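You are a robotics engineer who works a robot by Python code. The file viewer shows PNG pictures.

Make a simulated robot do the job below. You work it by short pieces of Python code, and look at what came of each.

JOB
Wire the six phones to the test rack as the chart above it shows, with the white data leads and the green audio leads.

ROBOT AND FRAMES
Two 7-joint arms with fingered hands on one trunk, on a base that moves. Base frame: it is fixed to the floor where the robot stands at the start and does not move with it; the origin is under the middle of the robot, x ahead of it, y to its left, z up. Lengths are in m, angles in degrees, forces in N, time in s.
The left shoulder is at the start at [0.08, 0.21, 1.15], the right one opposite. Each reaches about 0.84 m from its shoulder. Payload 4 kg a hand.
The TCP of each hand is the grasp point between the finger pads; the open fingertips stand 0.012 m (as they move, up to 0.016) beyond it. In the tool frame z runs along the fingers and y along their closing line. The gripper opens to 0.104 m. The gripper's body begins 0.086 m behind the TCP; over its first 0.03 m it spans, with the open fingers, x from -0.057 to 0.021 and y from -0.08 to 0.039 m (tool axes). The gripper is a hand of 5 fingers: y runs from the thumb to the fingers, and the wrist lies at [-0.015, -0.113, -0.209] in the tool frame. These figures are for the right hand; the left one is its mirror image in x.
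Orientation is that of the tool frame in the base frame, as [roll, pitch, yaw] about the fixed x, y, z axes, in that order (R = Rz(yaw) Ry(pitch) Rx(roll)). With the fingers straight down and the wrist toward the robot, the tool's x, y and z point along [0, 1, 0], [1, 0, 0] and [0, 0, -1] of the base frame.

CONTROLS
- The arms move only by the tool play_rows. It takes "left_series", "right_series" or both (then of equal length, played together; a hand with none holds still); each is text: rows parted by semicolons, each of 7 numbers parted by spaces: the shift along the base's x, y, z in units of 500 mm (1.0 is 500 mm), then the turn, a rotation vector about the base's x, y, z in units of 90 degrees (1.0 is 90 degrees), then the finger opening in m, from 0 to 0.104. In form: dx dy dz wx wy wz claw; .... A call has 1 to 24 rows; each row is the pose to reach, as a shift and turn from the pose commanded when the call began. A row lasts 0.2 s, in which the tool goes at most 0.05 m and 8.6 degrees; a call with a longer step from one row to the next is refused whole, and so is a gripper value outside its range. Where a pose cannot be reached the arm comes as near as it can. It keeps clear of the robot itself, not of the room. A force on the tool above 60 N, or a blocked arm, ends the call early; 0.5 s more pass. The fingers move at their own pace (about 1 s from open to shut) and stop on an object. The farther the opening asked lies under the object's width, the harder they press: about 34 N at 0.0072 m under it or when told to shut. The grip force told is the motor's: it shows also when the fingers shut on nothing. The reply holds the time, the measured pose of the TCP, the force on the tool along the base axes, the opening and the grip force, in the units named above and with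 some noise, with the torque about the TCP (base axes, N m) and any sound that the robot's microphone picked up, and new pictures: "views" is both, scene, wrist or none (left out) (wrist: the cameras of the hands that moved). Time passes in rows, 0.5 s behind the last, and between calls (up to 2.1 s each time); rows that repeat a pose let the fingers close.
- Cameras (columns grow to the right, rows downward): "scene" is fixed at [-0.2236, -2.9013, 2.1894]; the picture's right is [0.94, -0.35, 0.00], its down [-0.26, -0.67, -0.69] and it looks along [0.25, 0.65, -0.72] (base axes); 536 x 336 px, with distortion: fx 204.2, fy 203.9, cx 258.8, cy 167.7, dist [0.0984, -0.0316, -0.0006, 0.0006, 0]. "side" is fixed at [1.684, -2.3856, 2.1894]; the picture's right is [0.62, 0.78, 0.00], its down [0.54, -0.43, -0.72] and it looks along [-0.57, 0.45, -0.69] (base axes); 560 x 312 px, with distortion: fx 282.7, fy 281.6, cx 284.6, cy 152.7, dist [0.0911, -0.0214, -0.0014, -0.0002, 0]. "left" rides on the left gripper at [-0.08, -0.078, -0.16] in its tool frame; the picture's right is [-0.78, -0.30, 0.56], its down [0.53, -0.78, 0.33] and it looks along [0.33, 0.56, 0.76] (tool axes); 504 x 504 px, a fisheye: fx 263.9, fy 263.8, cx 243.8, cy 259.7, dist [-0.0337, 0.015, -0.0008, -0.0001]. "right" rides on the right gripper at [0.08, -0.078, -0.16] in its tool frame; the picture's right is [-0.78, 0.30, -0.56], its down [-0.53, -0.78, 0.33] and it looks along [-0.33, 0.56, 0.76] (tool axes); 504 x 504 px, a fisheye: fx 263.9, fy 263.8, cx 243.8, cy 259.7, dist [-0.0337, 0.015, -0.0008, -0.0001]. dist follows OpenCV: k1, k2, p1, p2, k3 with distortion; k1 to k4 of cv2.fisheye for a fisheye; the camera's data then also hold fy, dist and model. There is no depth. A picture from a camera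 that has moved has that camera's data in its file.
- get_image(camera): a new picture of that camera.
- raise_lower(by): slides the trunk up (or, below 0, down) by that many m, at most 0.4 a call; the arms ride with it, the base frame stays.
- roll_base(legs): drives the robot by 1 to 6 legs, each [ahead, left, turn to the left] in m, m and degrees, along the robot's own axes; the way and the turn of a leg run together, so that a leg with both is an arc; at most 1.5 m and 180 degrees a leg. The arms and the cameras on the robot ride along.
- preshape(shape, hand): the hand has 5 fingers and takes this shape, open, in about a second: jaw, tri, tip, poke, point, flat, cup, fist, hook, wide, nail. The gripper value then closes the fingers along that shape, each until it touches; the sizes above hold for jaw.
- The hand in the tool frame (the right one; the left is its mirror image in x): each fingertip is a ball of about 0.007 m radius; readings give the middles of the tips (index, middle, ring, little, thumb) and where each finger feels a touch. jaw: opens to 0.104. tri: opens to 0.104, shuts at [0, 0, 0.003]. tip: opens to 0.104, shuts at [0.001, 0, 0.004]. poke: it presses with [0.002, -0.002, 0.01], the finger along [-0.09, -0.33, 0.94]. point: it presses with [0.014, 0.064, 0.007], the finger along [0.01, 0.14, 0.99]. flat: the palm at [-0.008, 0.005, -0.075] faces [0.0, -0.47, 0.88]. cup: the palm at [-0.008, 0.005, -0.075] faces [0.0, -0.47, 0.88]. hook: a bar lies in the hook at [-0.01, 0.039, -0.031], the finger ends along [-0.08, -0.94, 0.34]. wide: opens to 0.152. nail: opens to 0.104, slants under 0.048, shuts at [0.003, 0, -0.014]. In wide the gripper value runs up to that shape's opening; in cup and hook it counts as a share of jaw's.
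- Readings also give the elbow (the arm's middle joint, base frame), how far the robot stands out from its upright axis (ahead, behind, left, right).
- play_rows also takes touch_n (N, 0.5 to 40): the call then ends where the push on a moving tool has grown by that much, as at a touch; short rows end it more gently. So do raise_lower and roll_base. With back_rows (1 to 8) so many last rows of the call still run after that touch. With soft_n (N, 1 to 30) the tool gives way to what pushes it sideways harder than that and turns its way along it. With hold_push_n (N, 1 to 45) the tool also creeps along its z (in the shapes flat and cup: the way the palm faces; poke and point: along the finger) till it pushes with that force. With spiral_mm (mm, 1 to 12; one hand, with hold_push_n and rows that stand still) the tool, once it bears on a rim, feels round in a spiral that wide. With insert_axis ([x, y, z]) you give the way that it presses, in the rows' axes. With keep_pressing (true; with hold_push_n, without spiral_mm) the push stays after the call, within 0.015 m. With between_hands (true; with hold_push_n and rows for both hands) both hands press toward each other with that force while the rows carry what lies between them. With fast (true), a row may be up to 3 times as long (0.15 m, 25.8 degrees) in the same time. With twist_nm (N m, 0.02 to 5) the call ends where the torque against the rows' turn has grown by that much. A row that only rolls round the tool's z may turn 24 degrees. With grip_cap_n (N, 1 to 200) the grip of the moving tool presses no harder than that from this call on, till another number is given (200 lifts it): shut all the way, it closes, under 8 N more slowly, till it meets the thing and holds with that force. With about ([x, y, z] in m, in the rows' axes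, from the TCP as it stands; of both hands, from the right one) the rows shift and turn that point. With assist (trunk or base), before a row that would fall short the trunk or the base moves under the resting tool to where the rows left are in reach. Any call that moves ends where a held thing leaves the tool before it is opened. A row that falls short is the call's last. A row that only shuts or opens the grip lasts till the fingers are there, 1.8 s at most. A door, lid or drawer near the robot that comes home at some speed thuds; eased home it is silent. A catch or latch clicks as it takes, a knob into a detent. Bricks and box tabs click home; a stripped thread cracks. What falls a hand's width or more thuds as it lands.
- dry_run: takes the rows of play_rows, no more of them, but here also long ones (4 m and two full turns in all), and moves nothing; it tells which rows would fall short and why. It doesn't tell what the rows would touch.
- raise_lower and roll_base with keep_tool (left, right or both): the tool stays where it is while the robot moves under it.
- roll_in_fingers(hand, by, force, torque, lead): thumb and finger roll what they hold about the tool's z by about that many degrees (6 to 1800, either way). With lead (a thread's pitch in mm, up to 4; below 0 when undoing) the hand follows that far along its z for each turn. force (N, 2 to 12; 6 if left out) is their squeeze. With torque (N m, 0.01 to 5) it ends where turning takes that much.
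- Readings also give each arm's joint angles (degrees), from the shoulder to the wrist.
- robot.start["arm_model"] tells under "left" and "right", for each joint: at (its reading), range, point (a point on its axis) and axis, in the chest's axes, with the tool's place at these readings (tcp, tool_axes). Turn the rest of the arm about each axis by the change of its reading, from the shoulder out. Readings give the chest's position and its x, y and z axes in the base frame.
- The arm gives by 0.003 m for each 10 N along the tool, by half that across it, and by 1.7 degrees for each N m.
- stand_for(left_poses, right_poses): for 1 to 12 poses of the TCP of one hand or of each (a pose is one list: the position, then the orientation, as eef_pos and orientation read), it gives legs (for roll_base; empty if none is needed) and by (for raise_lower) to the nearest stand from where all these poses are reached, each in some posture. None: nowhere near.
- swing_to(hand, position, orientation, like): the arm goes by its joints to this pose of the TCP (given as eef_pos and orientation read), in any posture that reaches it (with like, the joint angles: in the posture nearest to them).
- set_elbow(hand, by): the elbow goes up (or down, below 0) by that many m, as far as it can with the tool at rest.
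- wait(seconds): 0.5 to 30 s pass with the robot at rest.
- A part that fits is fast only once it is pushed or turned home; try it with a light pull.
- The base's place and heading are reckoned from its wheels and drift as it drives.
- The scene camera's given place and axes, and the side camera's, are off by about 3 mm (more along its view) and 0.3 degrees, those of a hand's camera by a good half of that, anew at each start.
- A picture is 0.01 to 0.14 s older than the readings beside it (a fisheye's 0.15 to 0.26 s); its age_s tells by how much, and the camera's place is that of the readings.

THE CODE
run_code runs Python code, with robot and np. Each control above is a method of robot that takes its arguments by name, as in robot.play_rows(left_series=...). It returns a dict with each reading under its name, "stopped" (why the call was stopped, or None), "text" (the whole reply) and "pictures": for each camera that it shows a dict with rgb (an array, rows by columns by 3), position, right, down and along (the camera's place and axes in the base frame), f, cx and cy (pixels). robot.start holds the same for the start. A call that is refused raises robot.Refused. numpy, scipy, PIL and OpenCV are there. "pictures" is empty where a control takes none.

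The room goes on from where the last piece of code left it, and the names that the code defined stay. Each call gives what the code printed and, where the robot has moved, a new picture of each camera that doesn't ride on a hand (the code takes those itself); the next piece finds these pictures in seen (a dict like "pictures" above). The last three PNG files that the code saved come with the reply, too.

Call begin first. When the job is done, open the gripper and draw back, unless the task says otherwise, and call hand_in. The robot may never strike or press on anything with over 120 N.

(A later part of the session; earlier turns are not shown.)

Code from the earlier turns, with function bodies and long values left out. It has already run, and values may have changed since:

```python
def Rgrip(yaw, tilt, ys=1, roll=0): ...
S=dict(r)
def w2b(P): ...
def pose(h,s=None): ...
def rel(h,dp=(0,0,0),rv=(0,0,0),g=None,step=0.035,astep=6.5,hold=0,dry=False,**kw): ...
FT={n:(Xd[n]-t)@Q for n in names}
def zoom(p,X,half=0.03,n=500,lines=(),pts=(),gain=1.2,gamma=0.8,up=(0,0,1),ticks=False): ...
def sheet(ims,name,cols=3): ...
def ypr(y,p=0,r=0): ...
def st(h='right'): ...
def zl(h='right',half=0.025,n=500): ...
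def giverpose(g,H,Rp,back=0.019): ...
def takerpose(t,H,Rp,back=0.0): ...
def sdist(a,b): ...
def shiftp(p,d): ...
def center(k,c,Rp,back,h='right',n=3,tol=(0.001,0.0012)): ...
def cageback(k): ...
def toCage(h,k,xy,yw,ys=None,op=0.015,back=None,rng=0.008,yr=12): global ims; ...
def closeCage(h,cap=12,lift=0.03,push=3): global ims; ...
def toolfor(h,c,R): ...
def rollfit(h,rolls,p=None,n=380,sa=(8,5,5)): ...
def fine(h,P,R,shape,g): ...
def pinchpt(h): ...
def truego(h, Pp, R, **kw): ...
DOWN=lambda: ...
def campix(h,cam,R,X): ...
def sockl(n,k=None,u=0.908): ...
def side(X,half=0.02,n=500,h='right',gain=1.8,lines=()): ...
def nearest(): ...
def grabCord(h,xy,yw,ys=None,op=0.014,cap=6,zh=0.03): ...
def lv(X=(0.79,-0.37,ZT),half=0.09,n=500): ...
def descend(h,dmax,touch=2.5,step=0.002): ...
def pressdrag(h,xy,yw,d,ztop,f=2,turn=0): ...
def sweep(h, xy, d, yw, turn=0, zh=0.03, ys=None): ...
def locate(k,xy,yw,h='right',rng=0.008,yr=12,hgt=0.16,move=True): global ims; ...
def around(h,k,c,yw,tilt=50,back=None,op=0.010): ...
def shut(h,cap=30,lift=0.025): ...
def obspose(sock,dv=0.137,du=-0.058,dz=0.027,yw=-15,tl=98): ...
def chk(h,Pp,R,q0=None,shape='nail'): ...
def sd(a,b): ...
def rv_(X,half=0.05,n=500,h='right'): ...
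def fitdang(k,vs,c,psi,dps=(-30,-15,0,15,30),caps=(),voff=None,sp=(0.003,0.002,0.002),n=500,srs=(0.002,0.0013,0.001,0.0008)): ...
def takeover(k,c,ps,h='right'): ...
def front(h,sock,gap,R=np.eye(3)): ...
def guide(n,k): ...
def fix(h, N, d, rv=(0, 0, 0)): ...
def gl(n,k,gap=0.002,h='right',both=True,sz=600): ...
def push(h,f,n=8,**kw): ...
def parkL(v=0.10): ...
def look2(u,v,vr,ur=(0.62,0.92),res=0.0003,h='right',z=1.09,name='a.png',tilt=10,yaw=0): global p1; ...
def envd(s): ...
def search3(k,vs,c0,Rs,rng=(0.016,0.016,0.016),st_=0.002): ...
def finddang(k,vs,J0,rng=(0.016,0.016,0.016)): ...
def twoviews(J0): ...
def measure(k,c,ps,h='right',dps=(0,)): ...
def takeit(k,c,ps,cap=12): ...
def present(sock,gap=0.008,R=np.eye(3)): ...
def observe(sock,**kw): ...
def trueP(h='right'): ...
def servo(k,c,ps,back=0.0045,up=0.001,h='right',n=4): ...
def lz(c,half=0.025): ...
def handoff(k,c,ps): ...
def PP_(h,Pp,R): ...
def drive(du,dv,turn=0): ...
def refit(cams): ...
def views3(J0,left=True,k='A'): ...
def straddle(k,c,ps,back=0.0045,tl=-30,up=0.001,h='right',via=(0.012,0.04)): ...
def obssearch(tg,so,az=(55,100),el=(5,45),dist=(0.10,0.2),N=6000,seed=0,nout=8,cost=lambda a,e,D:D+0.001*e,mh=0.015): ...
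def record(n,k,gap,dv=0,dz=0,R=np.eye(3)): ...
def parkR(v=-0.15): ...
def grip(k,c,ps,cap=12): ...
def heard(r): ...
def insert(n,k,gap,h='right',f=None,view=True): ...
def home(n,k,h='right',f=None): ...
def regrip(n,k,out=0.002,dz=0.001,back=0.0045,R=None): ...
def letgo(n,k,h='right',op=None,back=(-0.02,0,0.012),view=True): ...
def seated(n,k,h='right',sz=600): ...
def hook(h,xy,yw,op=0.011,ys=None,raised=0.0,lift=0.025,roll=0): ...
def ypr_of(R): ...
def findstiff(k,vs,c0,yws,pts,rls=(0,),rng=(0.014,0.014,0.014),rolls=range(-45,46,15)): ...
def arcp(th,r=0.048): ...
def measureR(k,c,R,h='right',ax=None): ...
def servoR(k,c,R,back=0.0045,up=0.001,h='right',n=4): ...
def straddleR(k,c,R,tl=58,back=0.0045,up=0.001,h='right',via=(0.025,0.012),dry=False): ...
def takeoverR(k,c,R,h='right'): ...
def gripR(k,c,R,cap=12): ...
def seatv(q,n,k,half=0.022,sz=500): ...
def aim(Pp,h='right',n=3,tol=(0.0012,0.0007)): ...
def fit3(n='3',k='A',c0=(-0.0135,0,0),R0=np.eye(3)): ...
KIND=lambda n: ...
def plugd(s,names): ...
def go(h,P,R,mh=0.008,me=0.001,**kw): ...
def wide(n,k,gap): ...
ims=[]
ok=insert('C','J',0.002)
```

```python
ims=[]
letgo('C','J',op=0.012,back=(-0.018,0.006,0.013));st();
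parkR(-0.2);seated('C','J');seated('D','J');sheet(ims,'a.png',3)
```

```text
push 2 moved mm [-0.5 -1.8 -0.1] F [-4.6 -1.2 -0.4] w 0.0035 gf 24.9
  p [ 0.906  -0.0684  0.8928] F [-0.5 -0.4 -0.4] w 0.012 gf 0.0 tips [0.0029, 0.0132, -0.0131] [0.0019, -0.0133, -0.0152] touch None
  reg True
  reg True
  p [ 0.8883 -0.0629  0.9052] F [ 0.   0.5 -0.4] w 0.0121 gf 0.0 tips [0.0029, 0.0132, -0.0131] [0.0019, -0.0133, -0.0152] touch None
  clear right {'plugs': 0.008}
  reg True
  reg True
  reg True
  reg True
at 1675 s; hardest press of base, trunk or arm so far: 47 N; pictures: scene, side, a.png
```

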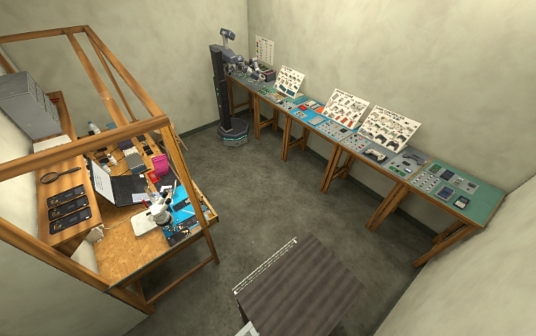

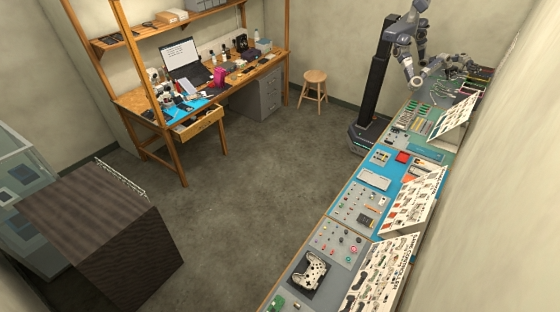

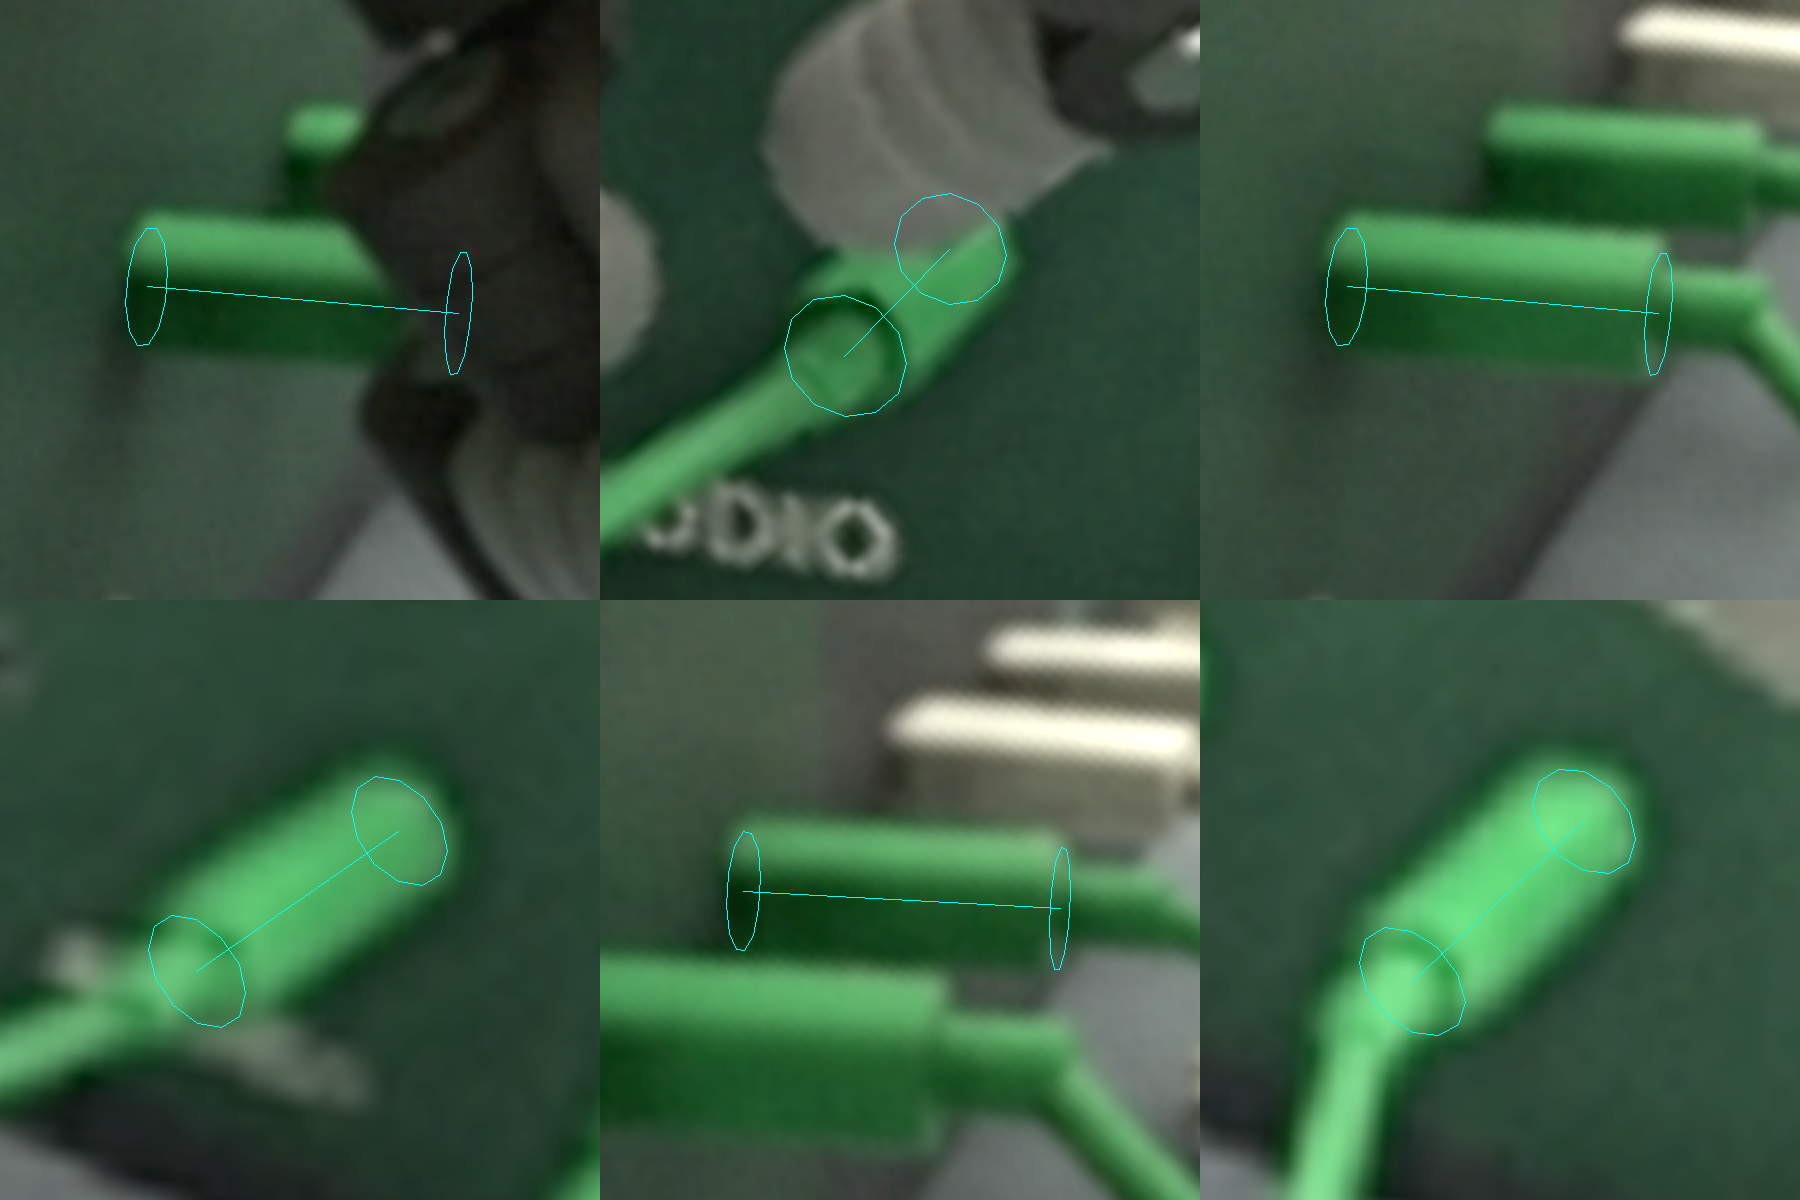

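```python
ims=[]
P,R_=pose('left');go('left',P+[-0.01,0.03,0.05],R_);go('left',np.array([0.89,0.12,1.10]),Rgrip(0,75,-1))
look2(0.70,-0.06,(-0.24,0.24),(0.58,0.92),res=0.00035,z=1.12)
```

```text
reg right 6 0 dTCP mm [1.  0.9 0.9] drot [-0.   -0.03 -0.02] med 0.18
at 1684 s; hardest press of base, trunk or arm so far: 47 N; pictures: scene, side, a.png
```

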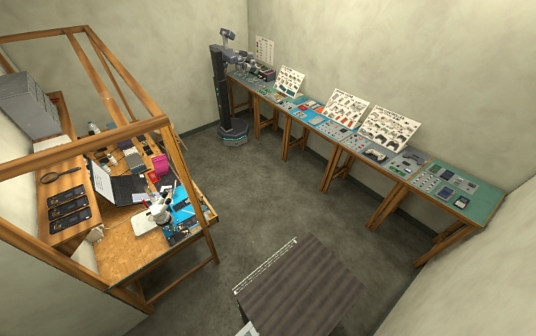

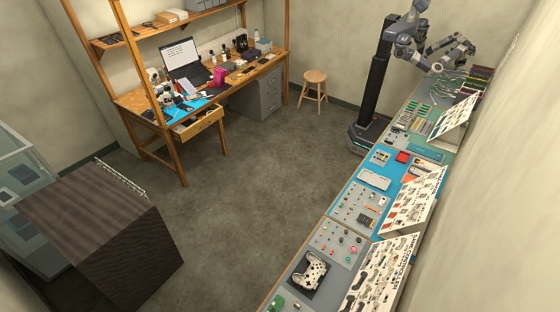

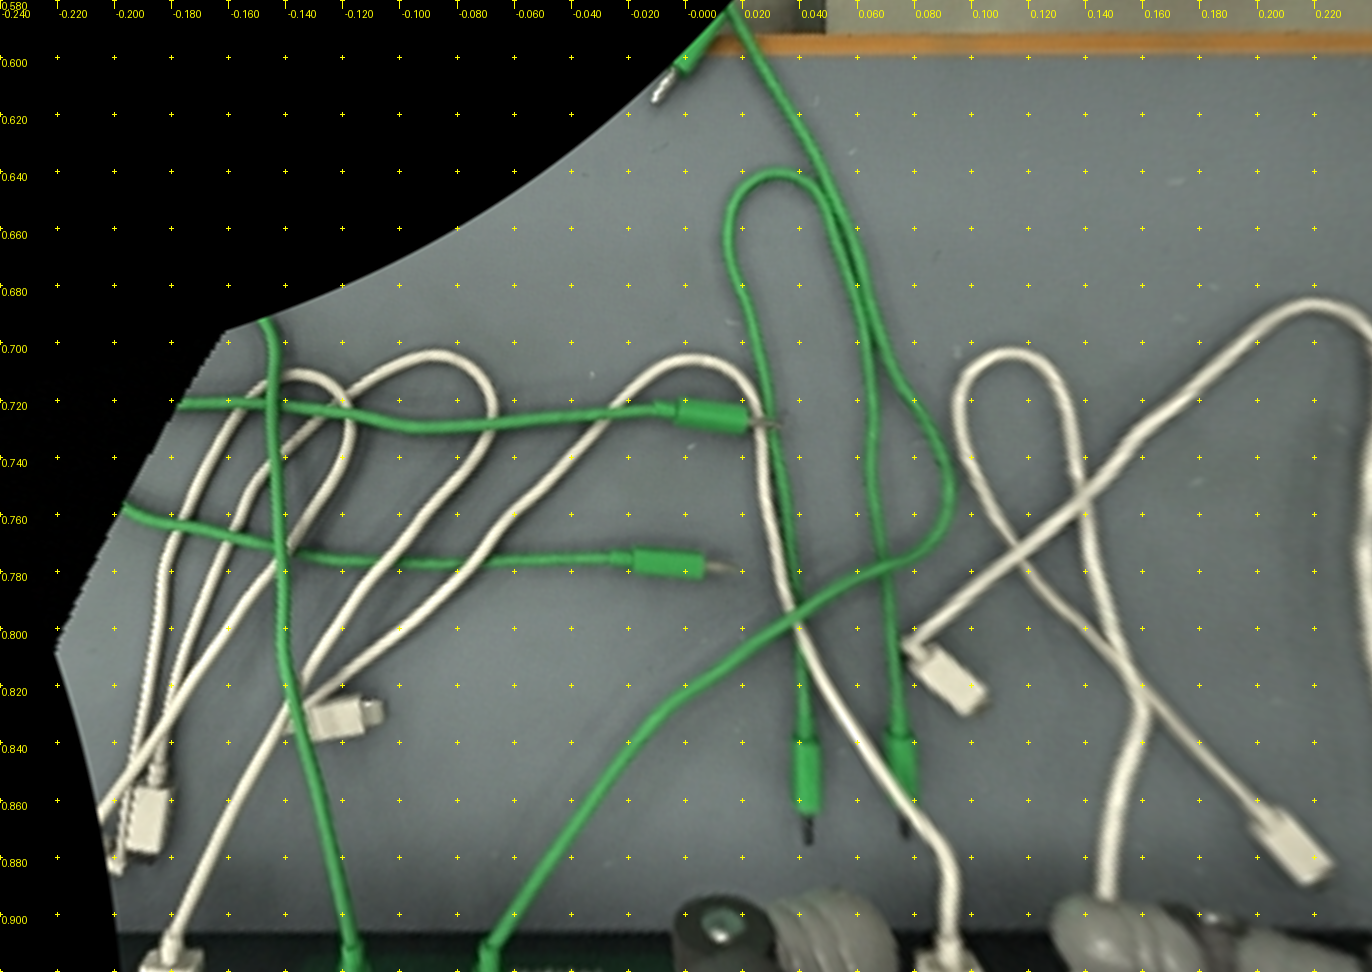

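```python
ims=[]
truego('right',[0.79,-0.27,1.0],Rgrip(-10,25,1),g=0.03)
go('left',np.array([0.80,0.06,0.99]),Rgrip(10,35,-1))
go('left',np.array([0.73,-0.03,0.94]),Rgrip(70,0,-1))
hook('left',(0.7275,-0.051),95,op=0.011,raised=0.002,lift=0.02);print(w2b(S['left_elbow']).round(3),S['left_joint angles'])
q=rv_(trueP('left'),0.08);sheet(ims,'a.png')
```

```text
hook err mm [-1.8  0.4  0. ] True
  hook err mm [0.  1.5 0. ] True
  p [ 0.7259 -0.0487  0.8443] F [ 0.9 -1.   2.6] w 0.0112 gf 0.1 tips [-0.0027, 0.0133, -0.0134] [-0.0031, -0.0128, -0.0152] touch [[-0.0068, 0.009, -0.0063], None, None, None, None]
  p [ 0.7249 -0.05    0.8471] F [0.3 0.1 0.8] w 0.0 gf 6.4 tips [-0.0065, 0.0037, -0.0131] [-0.0044, -0.0092, -0.0147] touch None
[ 0.351 -0.032  0.92 ] [51.9, -13.9, -61.1, 125.2, -18.9, -80.8, 7.3]
at 1712 s; hardest press of base, trunk or arm so far: 47 N; pictures: scene, side, a.png
```

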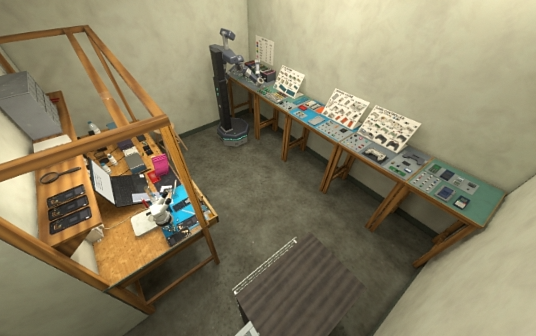

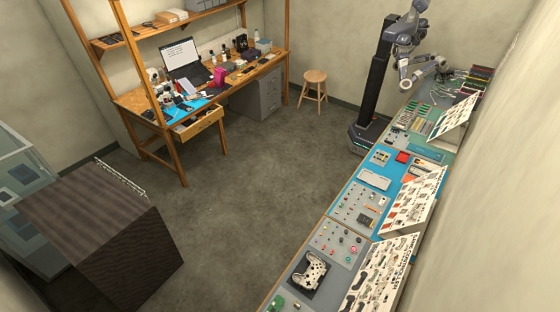

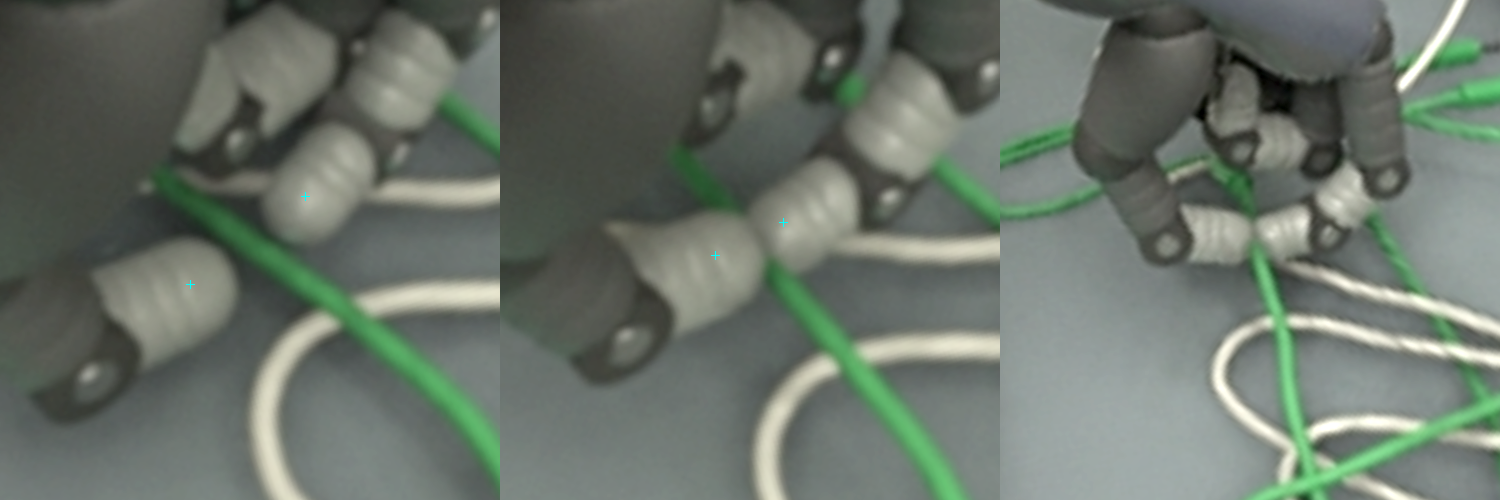

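```python
ims=[]
rel('left',[0,0,0.035],step=0.007)
truego('left',[0.73,-0.05,0.92],Rgrip(40,25,-1),step=0.008,astep=5)
E=np.array([0.735,-0.035,0.915])
truego('left',E,Rgrip(-20,45,-1),step=0.008,astep=5,hold=2);st('left')
J0=E+[0.03,-0.012,0.018]
vs=views3(J0,left=False)
c,ps=finddang('J',vs,J0,(0.016,0.016,0.016));ims+=[zoom(q,J0,0.06,500) for q in vs];sheet(ims,'a.png',2)
```

```text
p [ 0.7455 -0.0404  0.9056] F [-0.4 -0.6 -0.4] w 0.0 gf 5.8 tips [-0.0049, 0.0037, -0.0126] [-0.0026, -0.0084, -0.0153] touch None
  reg [True, True]
  search [(72.3, 0)]
  dang [ 0.7641 -0.0543  0.9171] psi 12.3 axis [-0.003  0.004 -1.   ] inl 86 / 109
at 1726 s; hardest press of base, trunk or arm so far: 47 N; pictures: scene, side, a.png
```

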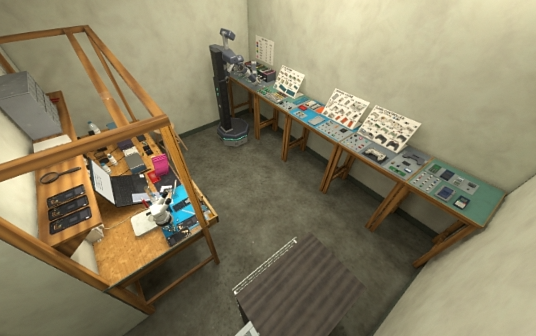

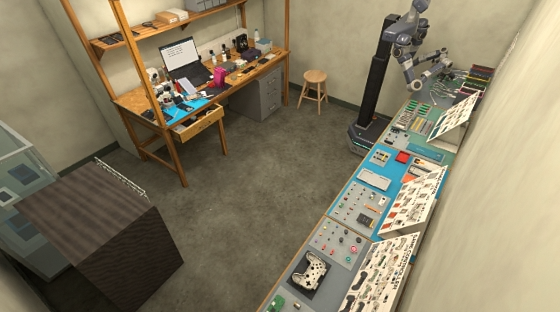

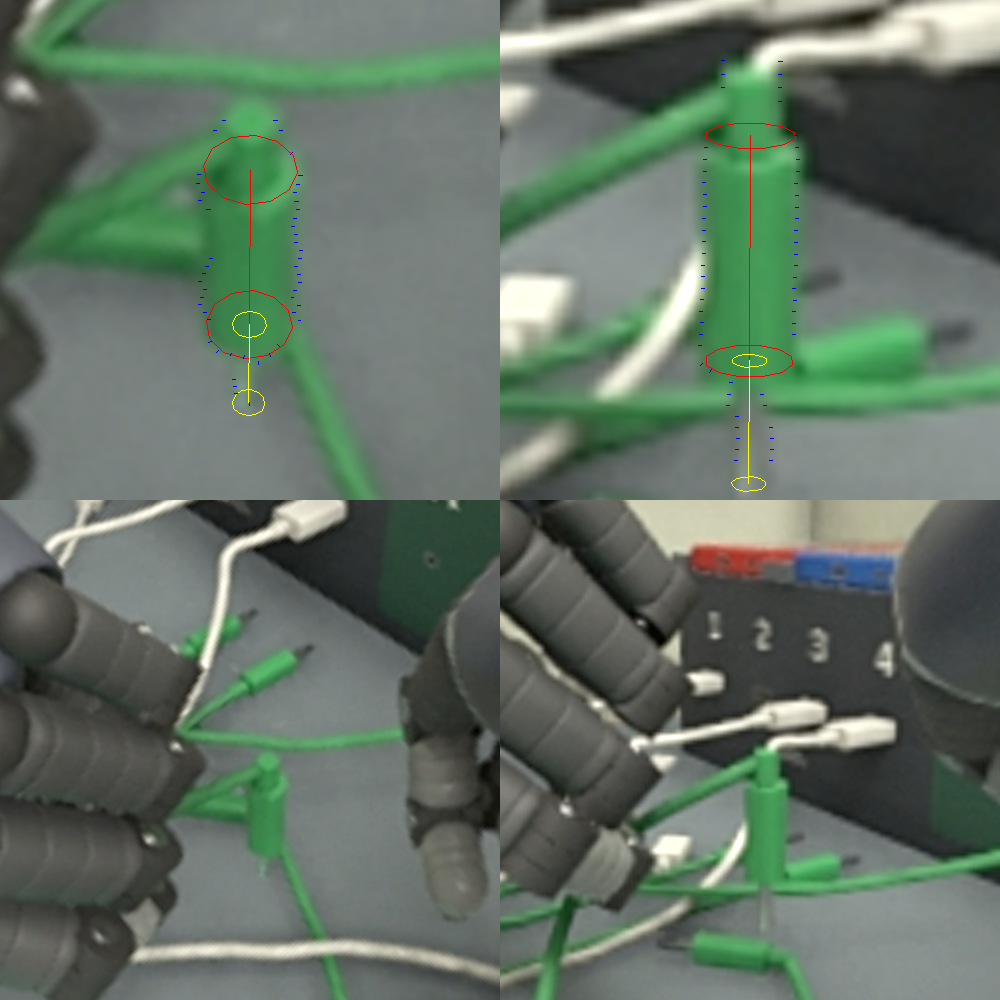

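```python
ims=[]
c=c+[0,0,-0.001]
for ps in (-45,-30,-15): straddleR('J',c,ypr(ps,90,0),60,dry=True,via=(0.018,0.025))
ps=-30
c,ps=straddle('J',c,ps,back=0.004,via=(0.018,0.025));sheet(ims,'a.png')
```

```text
{} hand 0.024 every row is in reach
{} hand 0.0082 every row is in reach
{} hand 0.0309 every row is in reach
{} hand 0.0162 every row is in reach
{} hand 0.0324 every row is in reach
{} hand 0.0155 every row is in reach
  clear right {'hand': 0.019}
  tips in plug frame mm (along,side,up) [[-4.2, 17.0, 3.1], [-4.7, -14.0, 2.6]] shift 1.1 psi -30.0 True
   off [ 0.1 -0.8 -1.5]
  tips in plug frame mm (along,side,up) [[-3.7, 17.9, 3.7], [-4.0, -13.1, 3.1]] shift 0.0 psi -30.0 True
   off [-0.5 -1.7 -2.1]
  tips in plug frame mm (along,side,up) [[-3.6, 16.3, 0.8], [-4.0, -14.7, 0.3]] shift -0.1 psi -30.0 True
   off [-0.5 -0.1  0.8]
  tips in plug frame mm (along,side,up) [[-4.4, 16.4, 3.0], [-4.8, -14.6, 2.4]] shift -0.0 psi -30.0 True
   off [ 0.2 -0.2 -1.4]
at 1736 s; hardest press of base, trunk or arm so far: 47 N; pictures: scene, side, a.png
```

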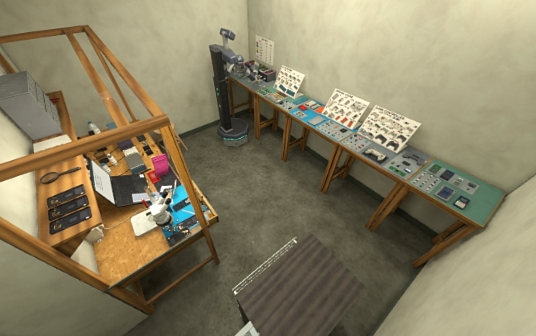

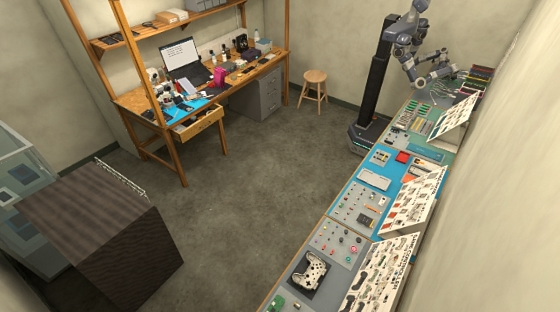

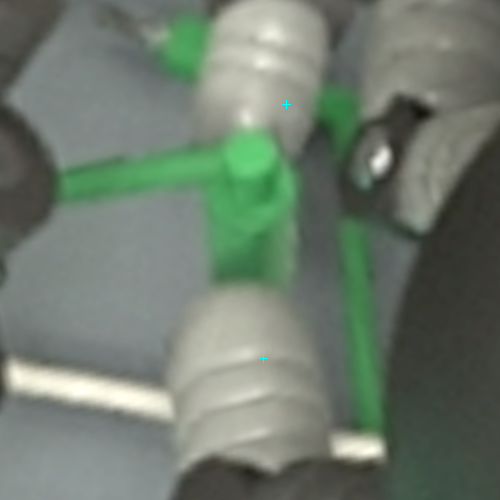

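```python
ims=[]
c,ps,e=measure('J',c,ps);print(e*1e3,S['right_fingertips']);ims.append(measure.im);sheet(ims,'a.png')
```

```text
tips in plug frame mm (along,side,up) [[-4.4, 16.4, 2.9], [-4.8, -14.6, 2.4]] shift 0.1 psi -30.0 True
[-4.2223  0.2458  2.2841] [[0.0027, 0.0155, -0.015], [-0.0087, -0.0047, -0.047], [-0.025, -0.0065, -0.0549], [-0.0353, -0.0077, -0.0618], [0.0031, -0.0155, -0.015]]
at 1736 s; hardest press of base, trunk or arm so far: 47 N; pictures: scene, side, a.png
```

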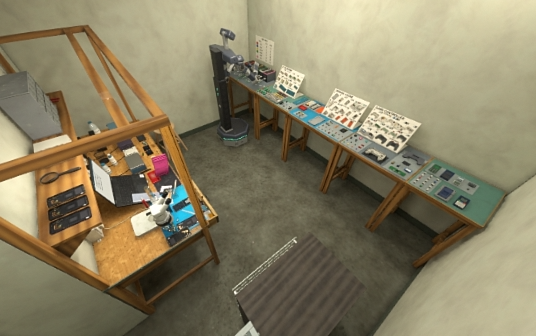

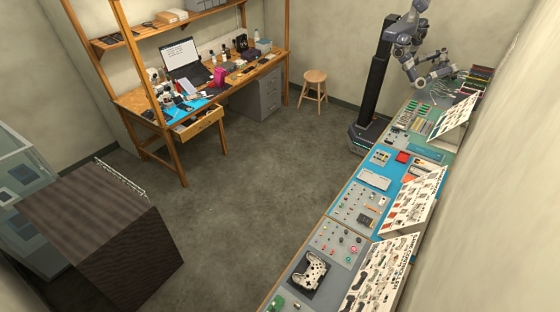

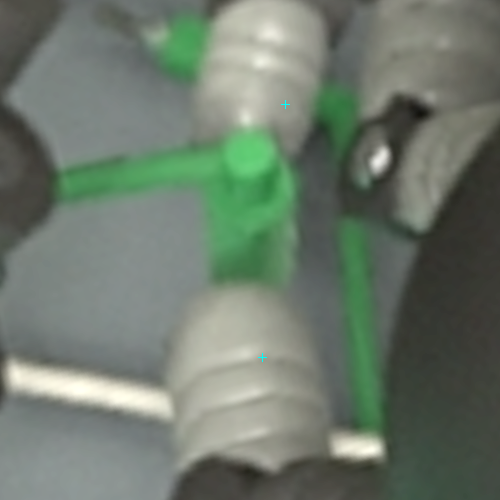

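```python
ims=[]
grip('J',c,ps,cap=10)
P,Rl=pose('left');go('left',P+[-0.01,0.07,0.05],Rl,mh=0.003);zl('right',0.035,600);st()
go('left',np.array([0.78,0.12,1.0]),Rgrip(0,50,-1))
present('B',0.008,ypr(0,3,-25))
go('left',np.array([0.86,0.12,1.04]),Rgrip(0,65,-1))
observe('B',dv=0.15,du=-0.055,dz=0.05,tl=92)
gl('B','J',0.008);sheet(ims,'a.png')
```

```text
p [ 0.7618 -0.0539  0.9073] F [-0.3  0.   0. ] w 0.0054 gf 5.1 tips [0.0042, 0.0088, -0.013] [0.0028, -0.0126, -0.0161] touch [[0.0029, 0.0036, -0.0119], None, None, None, [0.0024, -0.0061, -0.0142]]
  p [ 0.7618 -0.0539  0.9073] F [-0.2  0.   0.2] w 0.0048 gf 10.6 tips [0.0034, 0.0094, -0.013] [0.003, -0.0112, -0.0149] touch [[0.0006, 0.004, -0.0106], None, None, None, [0.0007, -0.0061, -0.0105]]
  in tool [ 1.4 -1.4 -9.3]
  p [ 0.7618 -0.0536  0.9072] F [-0.2 -0.1  0.2] w 0.0044 gf 9.5 tips [0.0037, 0.0083, -0.0133] [0.0031, -0.0117, -0.0149] touch [[0.0012, 0.0034, -0.01], None, None, None, [0.0017, -0.0062, -0.0124]]
  clear right {'plugs': 0.01}
  p [ 0.8814 -0.03    0.8931] F [-0.7 -0.1 -0.1] w 0.0042 gf 9.8 tips [0.0037, 0.0083, -0.0133] [0.0032, -0.0124, -0.015] touch [[0.0027, 0.0029, -0.0106], None, None, None, [0.002, -0.0067, -0.012]]
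  reg True True
  p [ 0.8814 -0.03    0.893 ] F [-0.1  0.2  0. ] w 0.0043 gf 9.6 tips [0.0037, 0.0083, -0.0133] [0.0032, -0.0124, -0.015] touch [[0.003, 0.0031, -0.0108], None, None, None, [0.0025, -0.0063, -0.0122]]
at 1759 s; hardest press of base, trunk or arm so far: 47 N; pictures: scene, side, a.png
```

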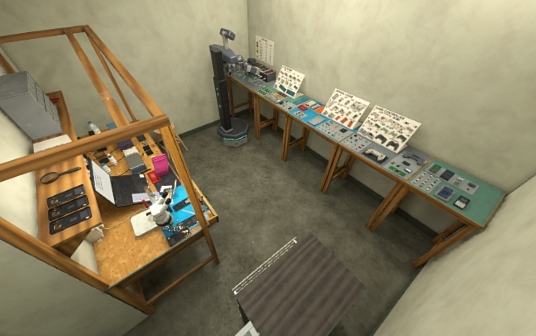

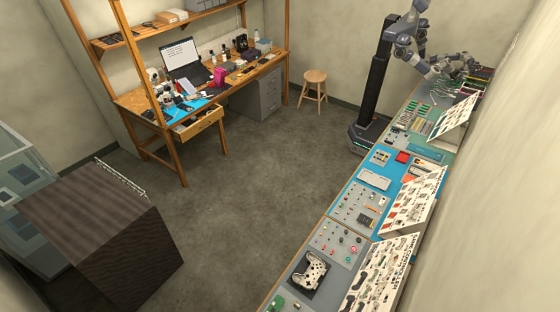

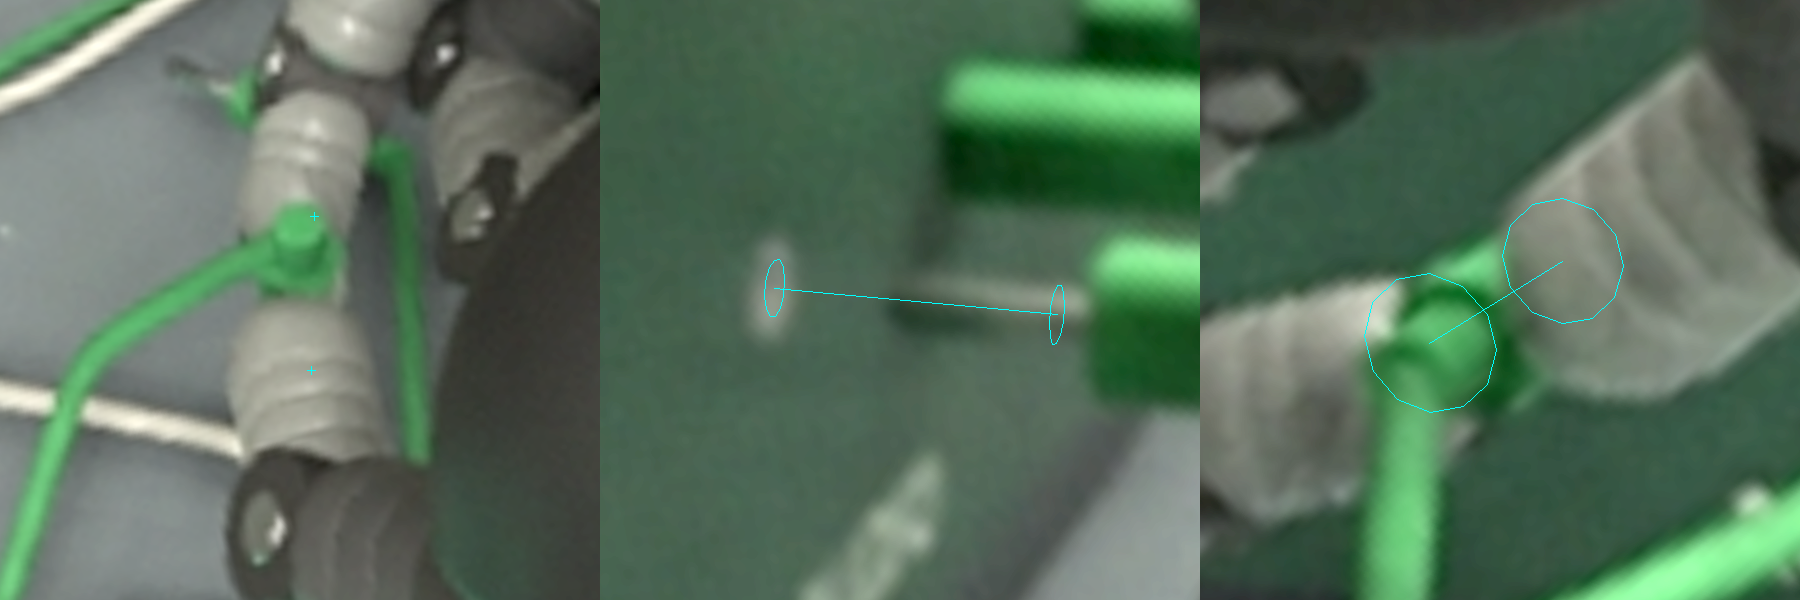

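```python
ims=[]
fix('right',FT['B']+[-0.007,0,0.0],(4,1.4,0.3));gl('B','J',0.003);sheet(ims,'a.png')
```

```text
reg True True
  p [ 0.8862 -0.0269  0.8927] F [-0.3 -0.   0.4] w 0.0042 gf 10.4 tips [0.0037, 0.0083, -0.0133] [0.0032, -0.0124, -0.015] touch [[0.0029, 0.0024, -0.0106], None, None, None, [0.0015, -0.0059, -0.0118]]
at 1760 s; hardest press of base, trunk or arm so far: 47 N; pictures: scene, side, a.png
```

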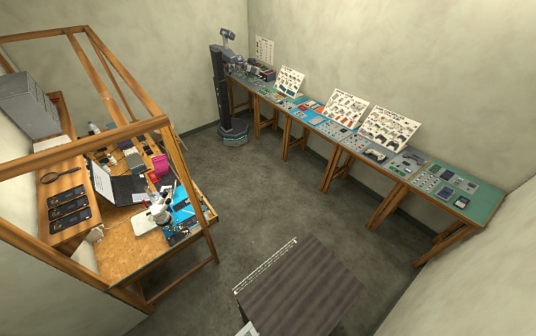

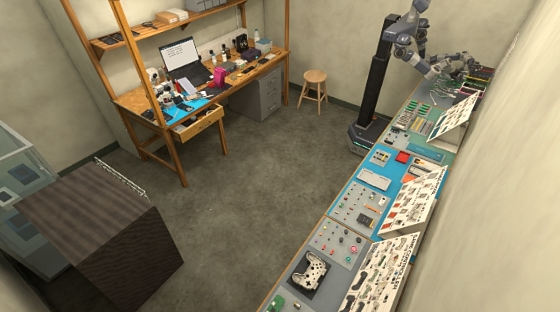

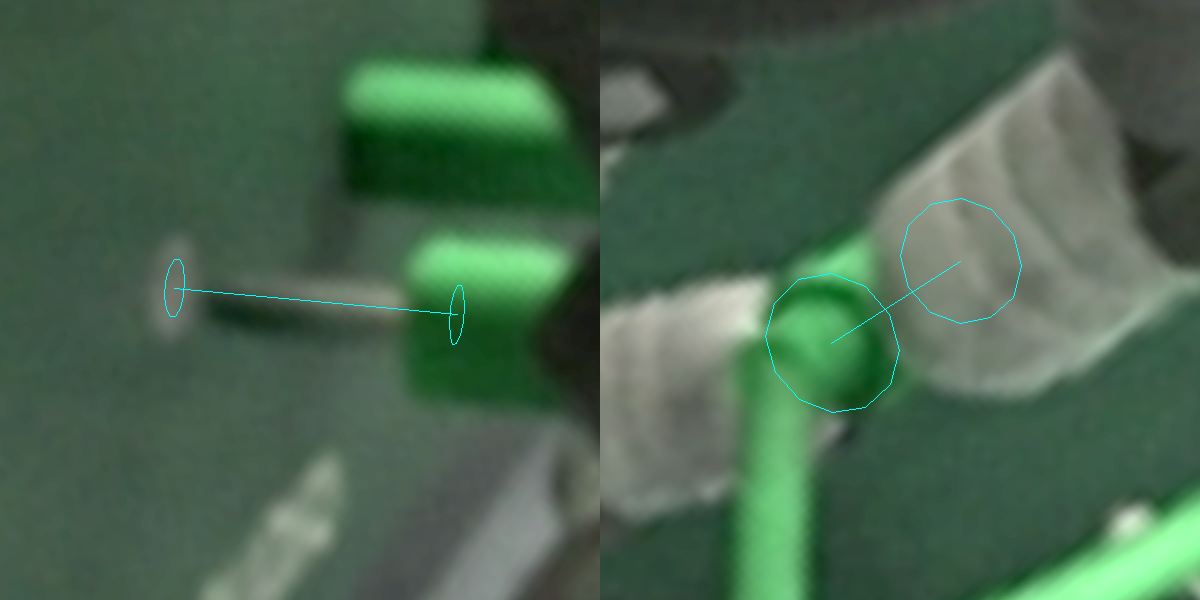

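```python
ims=[]
fix('right',FT['B']+[-0.002,0,0.0],(0,-0.4,0.5))
ok=insert('B','J',0.002);print(ok)
if ok: letgo('B','J',op=0.012,back=(-0.018,0.006,0.013),view=False);st();parkR(-0.15);seated('B','J');seated('C','J')
if ims: sheet(ims,'a.png',2)
```

```text
push 2.5 moved mm [6.  1.2 0.1] F [-0.9  0.6  0.2] w 0.0041 gf 10.1
  push 5 moved mm [ 2.6 -0.4 -0.2] F [-3.   1.3  0.1] w 0.0038 gf 15.8
  advance [8.6 0.5 0.4] gap 2.0
  > heard: snap
  p [ 0.9047 -0.0277  0.8947] F [-9.7  0.8  0.1] w 0.0047 gf 24.7 tips [0.0041, 0.0078, -0.0141] [0.0041, -0.0123, -0.0148] touch [[0.0009, 0.0028, -0.01], None, None, None, [0.0028, -0.0055, -0.0111]]
True
  push 2 moved mm [-1.2 -0.4 -1.5] F [-3.7  1.6  0.2] w 0.0041 gf 24.6
  p [ 0.9045 -0.0297  0.894 ] F [-0.6  0.4 -0.2] w 0.0123 gf 0.0 tips [0.0028, 0.014, -0.0127] [0.0029, -0.0137, -0.0143] touch None
  p [ 0.8855 -0.0228  0.9064] F [-0.5  0.   0.7] w 0.0122 gf 0.0 tips [0.0028, 0.014, -0.0127] [0.0029, -0.0137, -0.0143] touch None
  clear right {'plugs': 0.01}
  reg True
  reg True
  reg True
  reg True
at 1778 s; hardest press of base, trunk or arm so far: 47 N; pictures: scene, side, a.png
```

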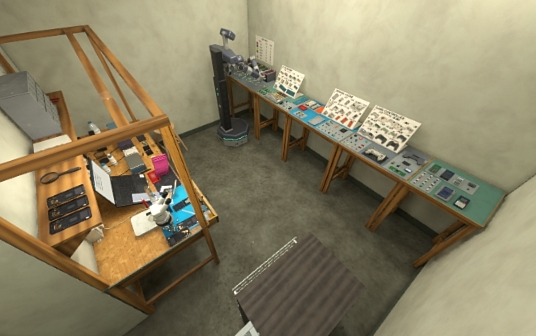

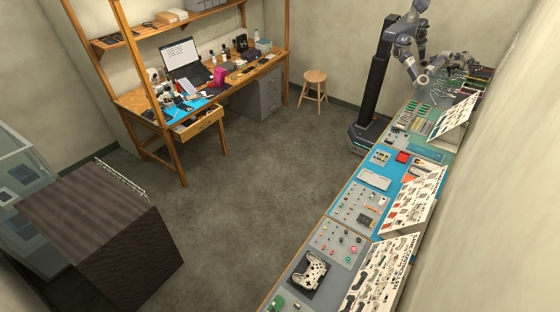

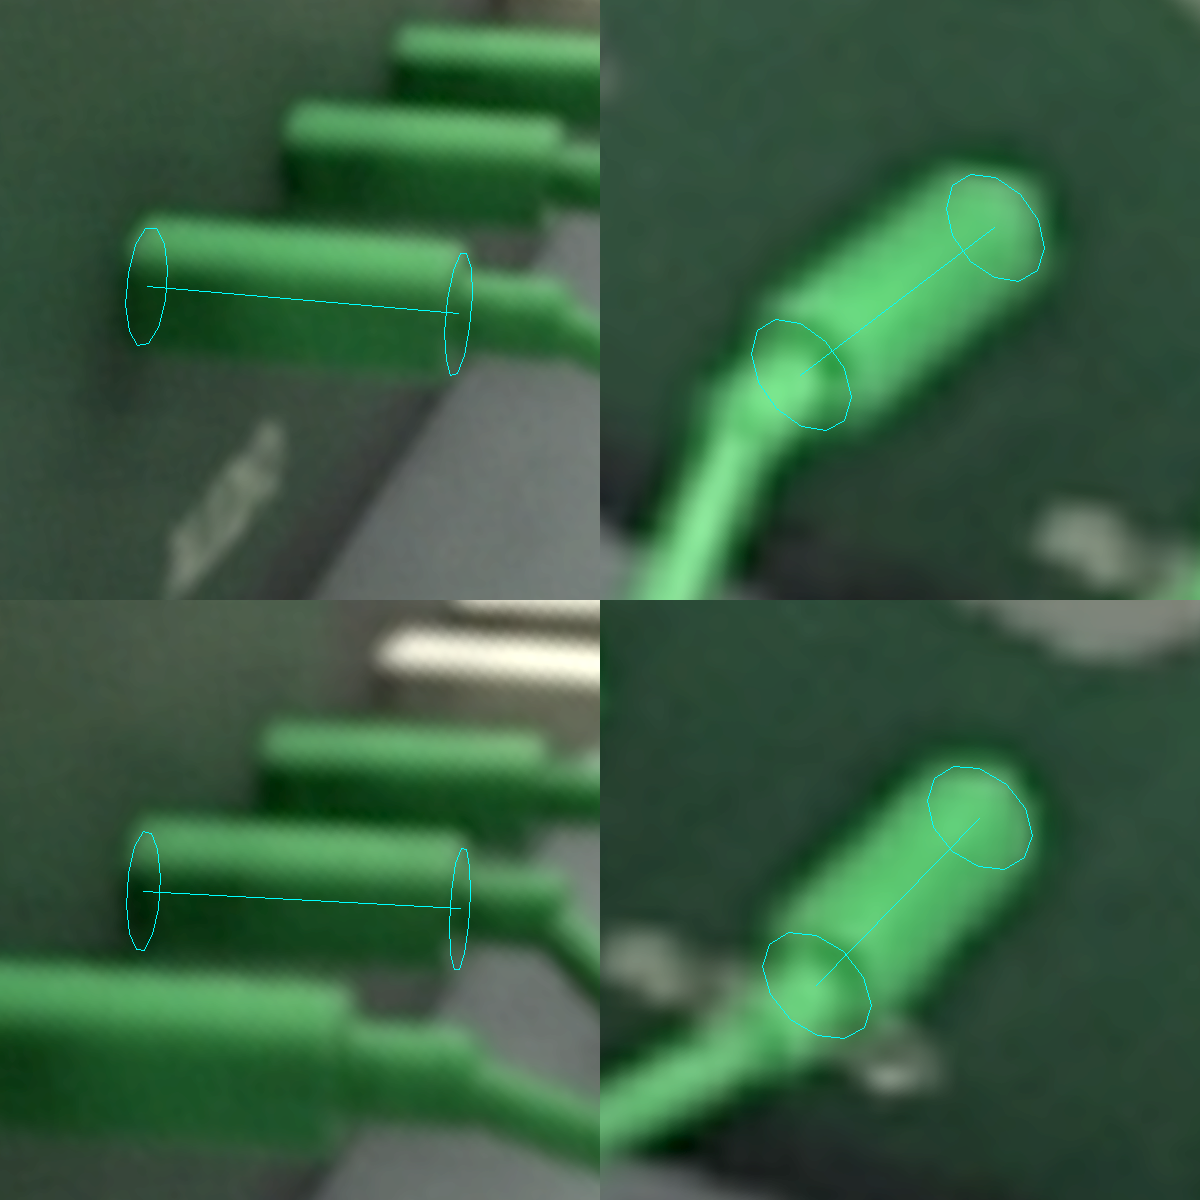

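```python
ims=[]
P,R_=pose('left');go('left',P+[-0.01,0.02,0.05],R_);go('left',np.array([0.89,0.14,1.10]),Rgrip(0,75,-1))
look2(0.70,-0.03,(-0.2,0.24),(0.56,0.92),res=0.00033,z=1.12)
```

```text
clear right {'hand': 0.016}
reg right 7 0 dTCP mm [0.2 2.  1. ] drot [-0.03 -0.02  0.01] med 0.18
at 1785 s; hardest press of base, trunk or arm so far: 47 N; pictures: scene, side, a.png
```

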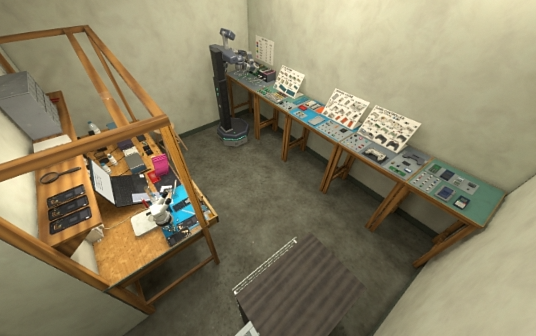

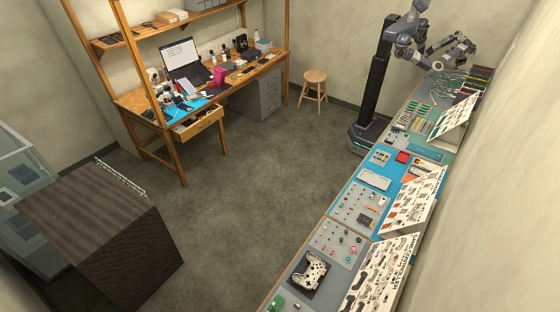

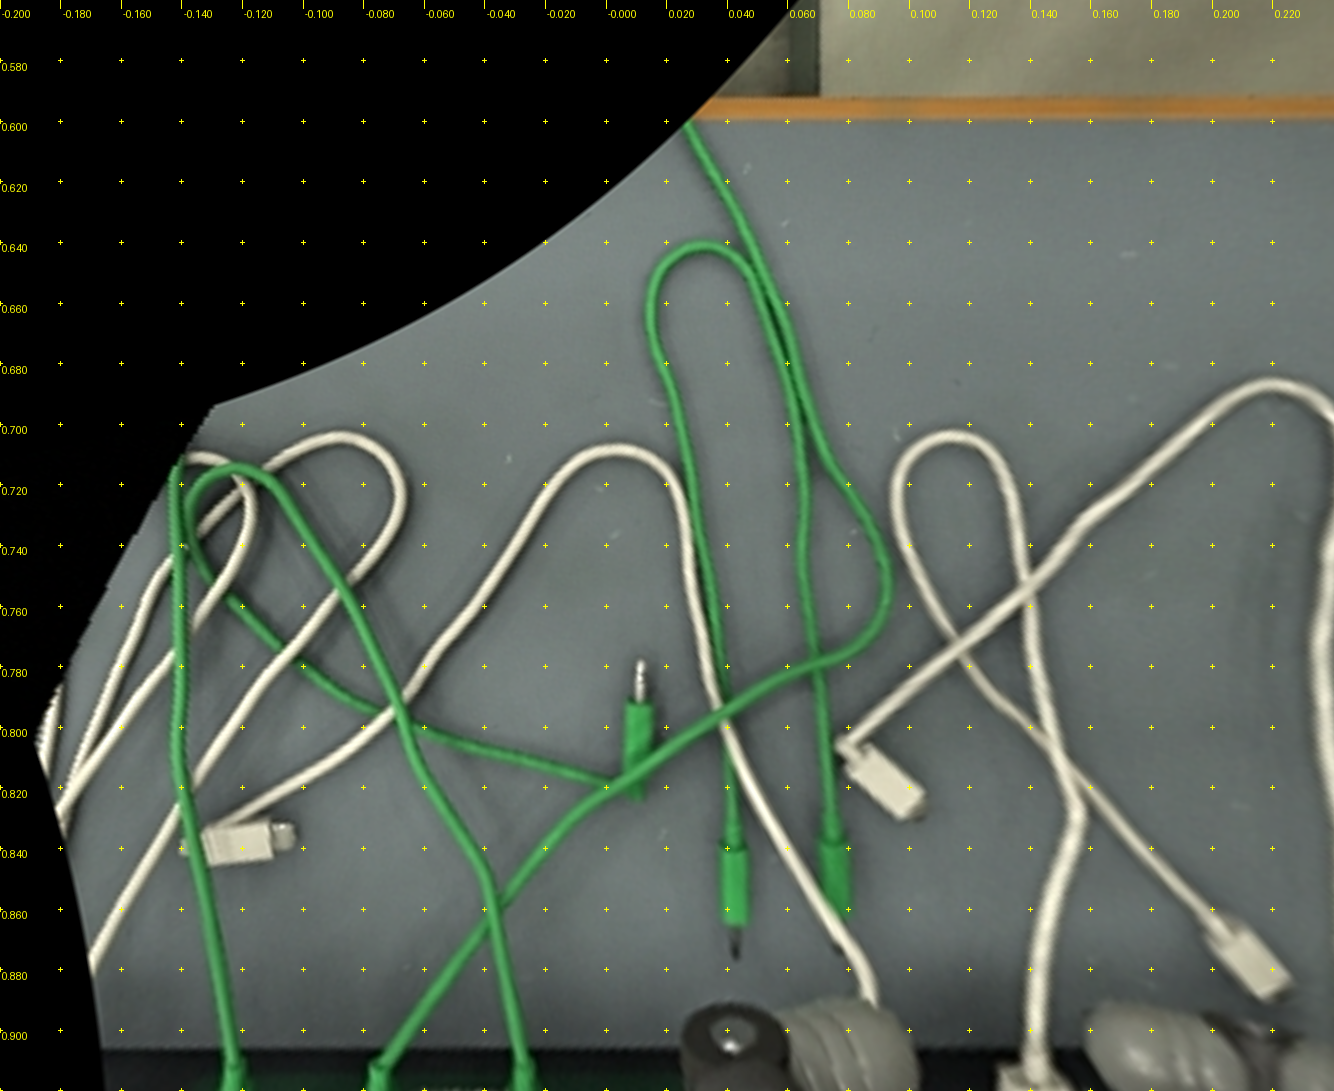

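```python
ims=[]
truego('right',[0.79,-0.22,1.0],Rgrip(-10,25,1),g=0.03)
go('left',np.array([0.78,0.08,0.99]),Rgrip(10,35,-1))
go('left',np.array([0.69,0.03,0.93]),Rgrip(15,0,-1))
hook('left',(0.685,0.021),14,op=0.011,roll=4,lift=0.025);print(w2b(S['left_elbow']).round(3),S['left_joint angles'])
q=rv_(trueP('left'),0.10);sheet(ims,'a.png')
```

```text
goto err [-0.0026 -0.0008  0.0032]
  hook err mm [-0.4 -2.4  0. ] False
  hook err mm [0.9 0.3 0. ] False
  p [0.6883 0.0207 0.8457] F [ 0.4 -0.4  1.7] w 0.0118 gf 0.1 tips [-0.0031, 0.0127, -0.0141] [-0.0031, -0.0142, -0.0151] touch [[-0.0054, 0.0157, -0.0073], None, None, None, None]
  p [0.6884 0.0211 0.8462] F [ 0.3 -0.7  3.1] w 0.0 gf 6.1 tips [-0.0043, 0.0033, -0.0129] [-0.0028, -0.0085, -0.0142] touch [[-0.0069, 0.0072, -0.0065], None, None, None, None]
[0.416 0.167 0.948] [84.1, 30.0, -77.3, 111.2, 63.6, -99.7, -59.2]
at 1806 s; hardest press of base, trunk or arm so far: 47 N; pictures: scene, side, a.png
```

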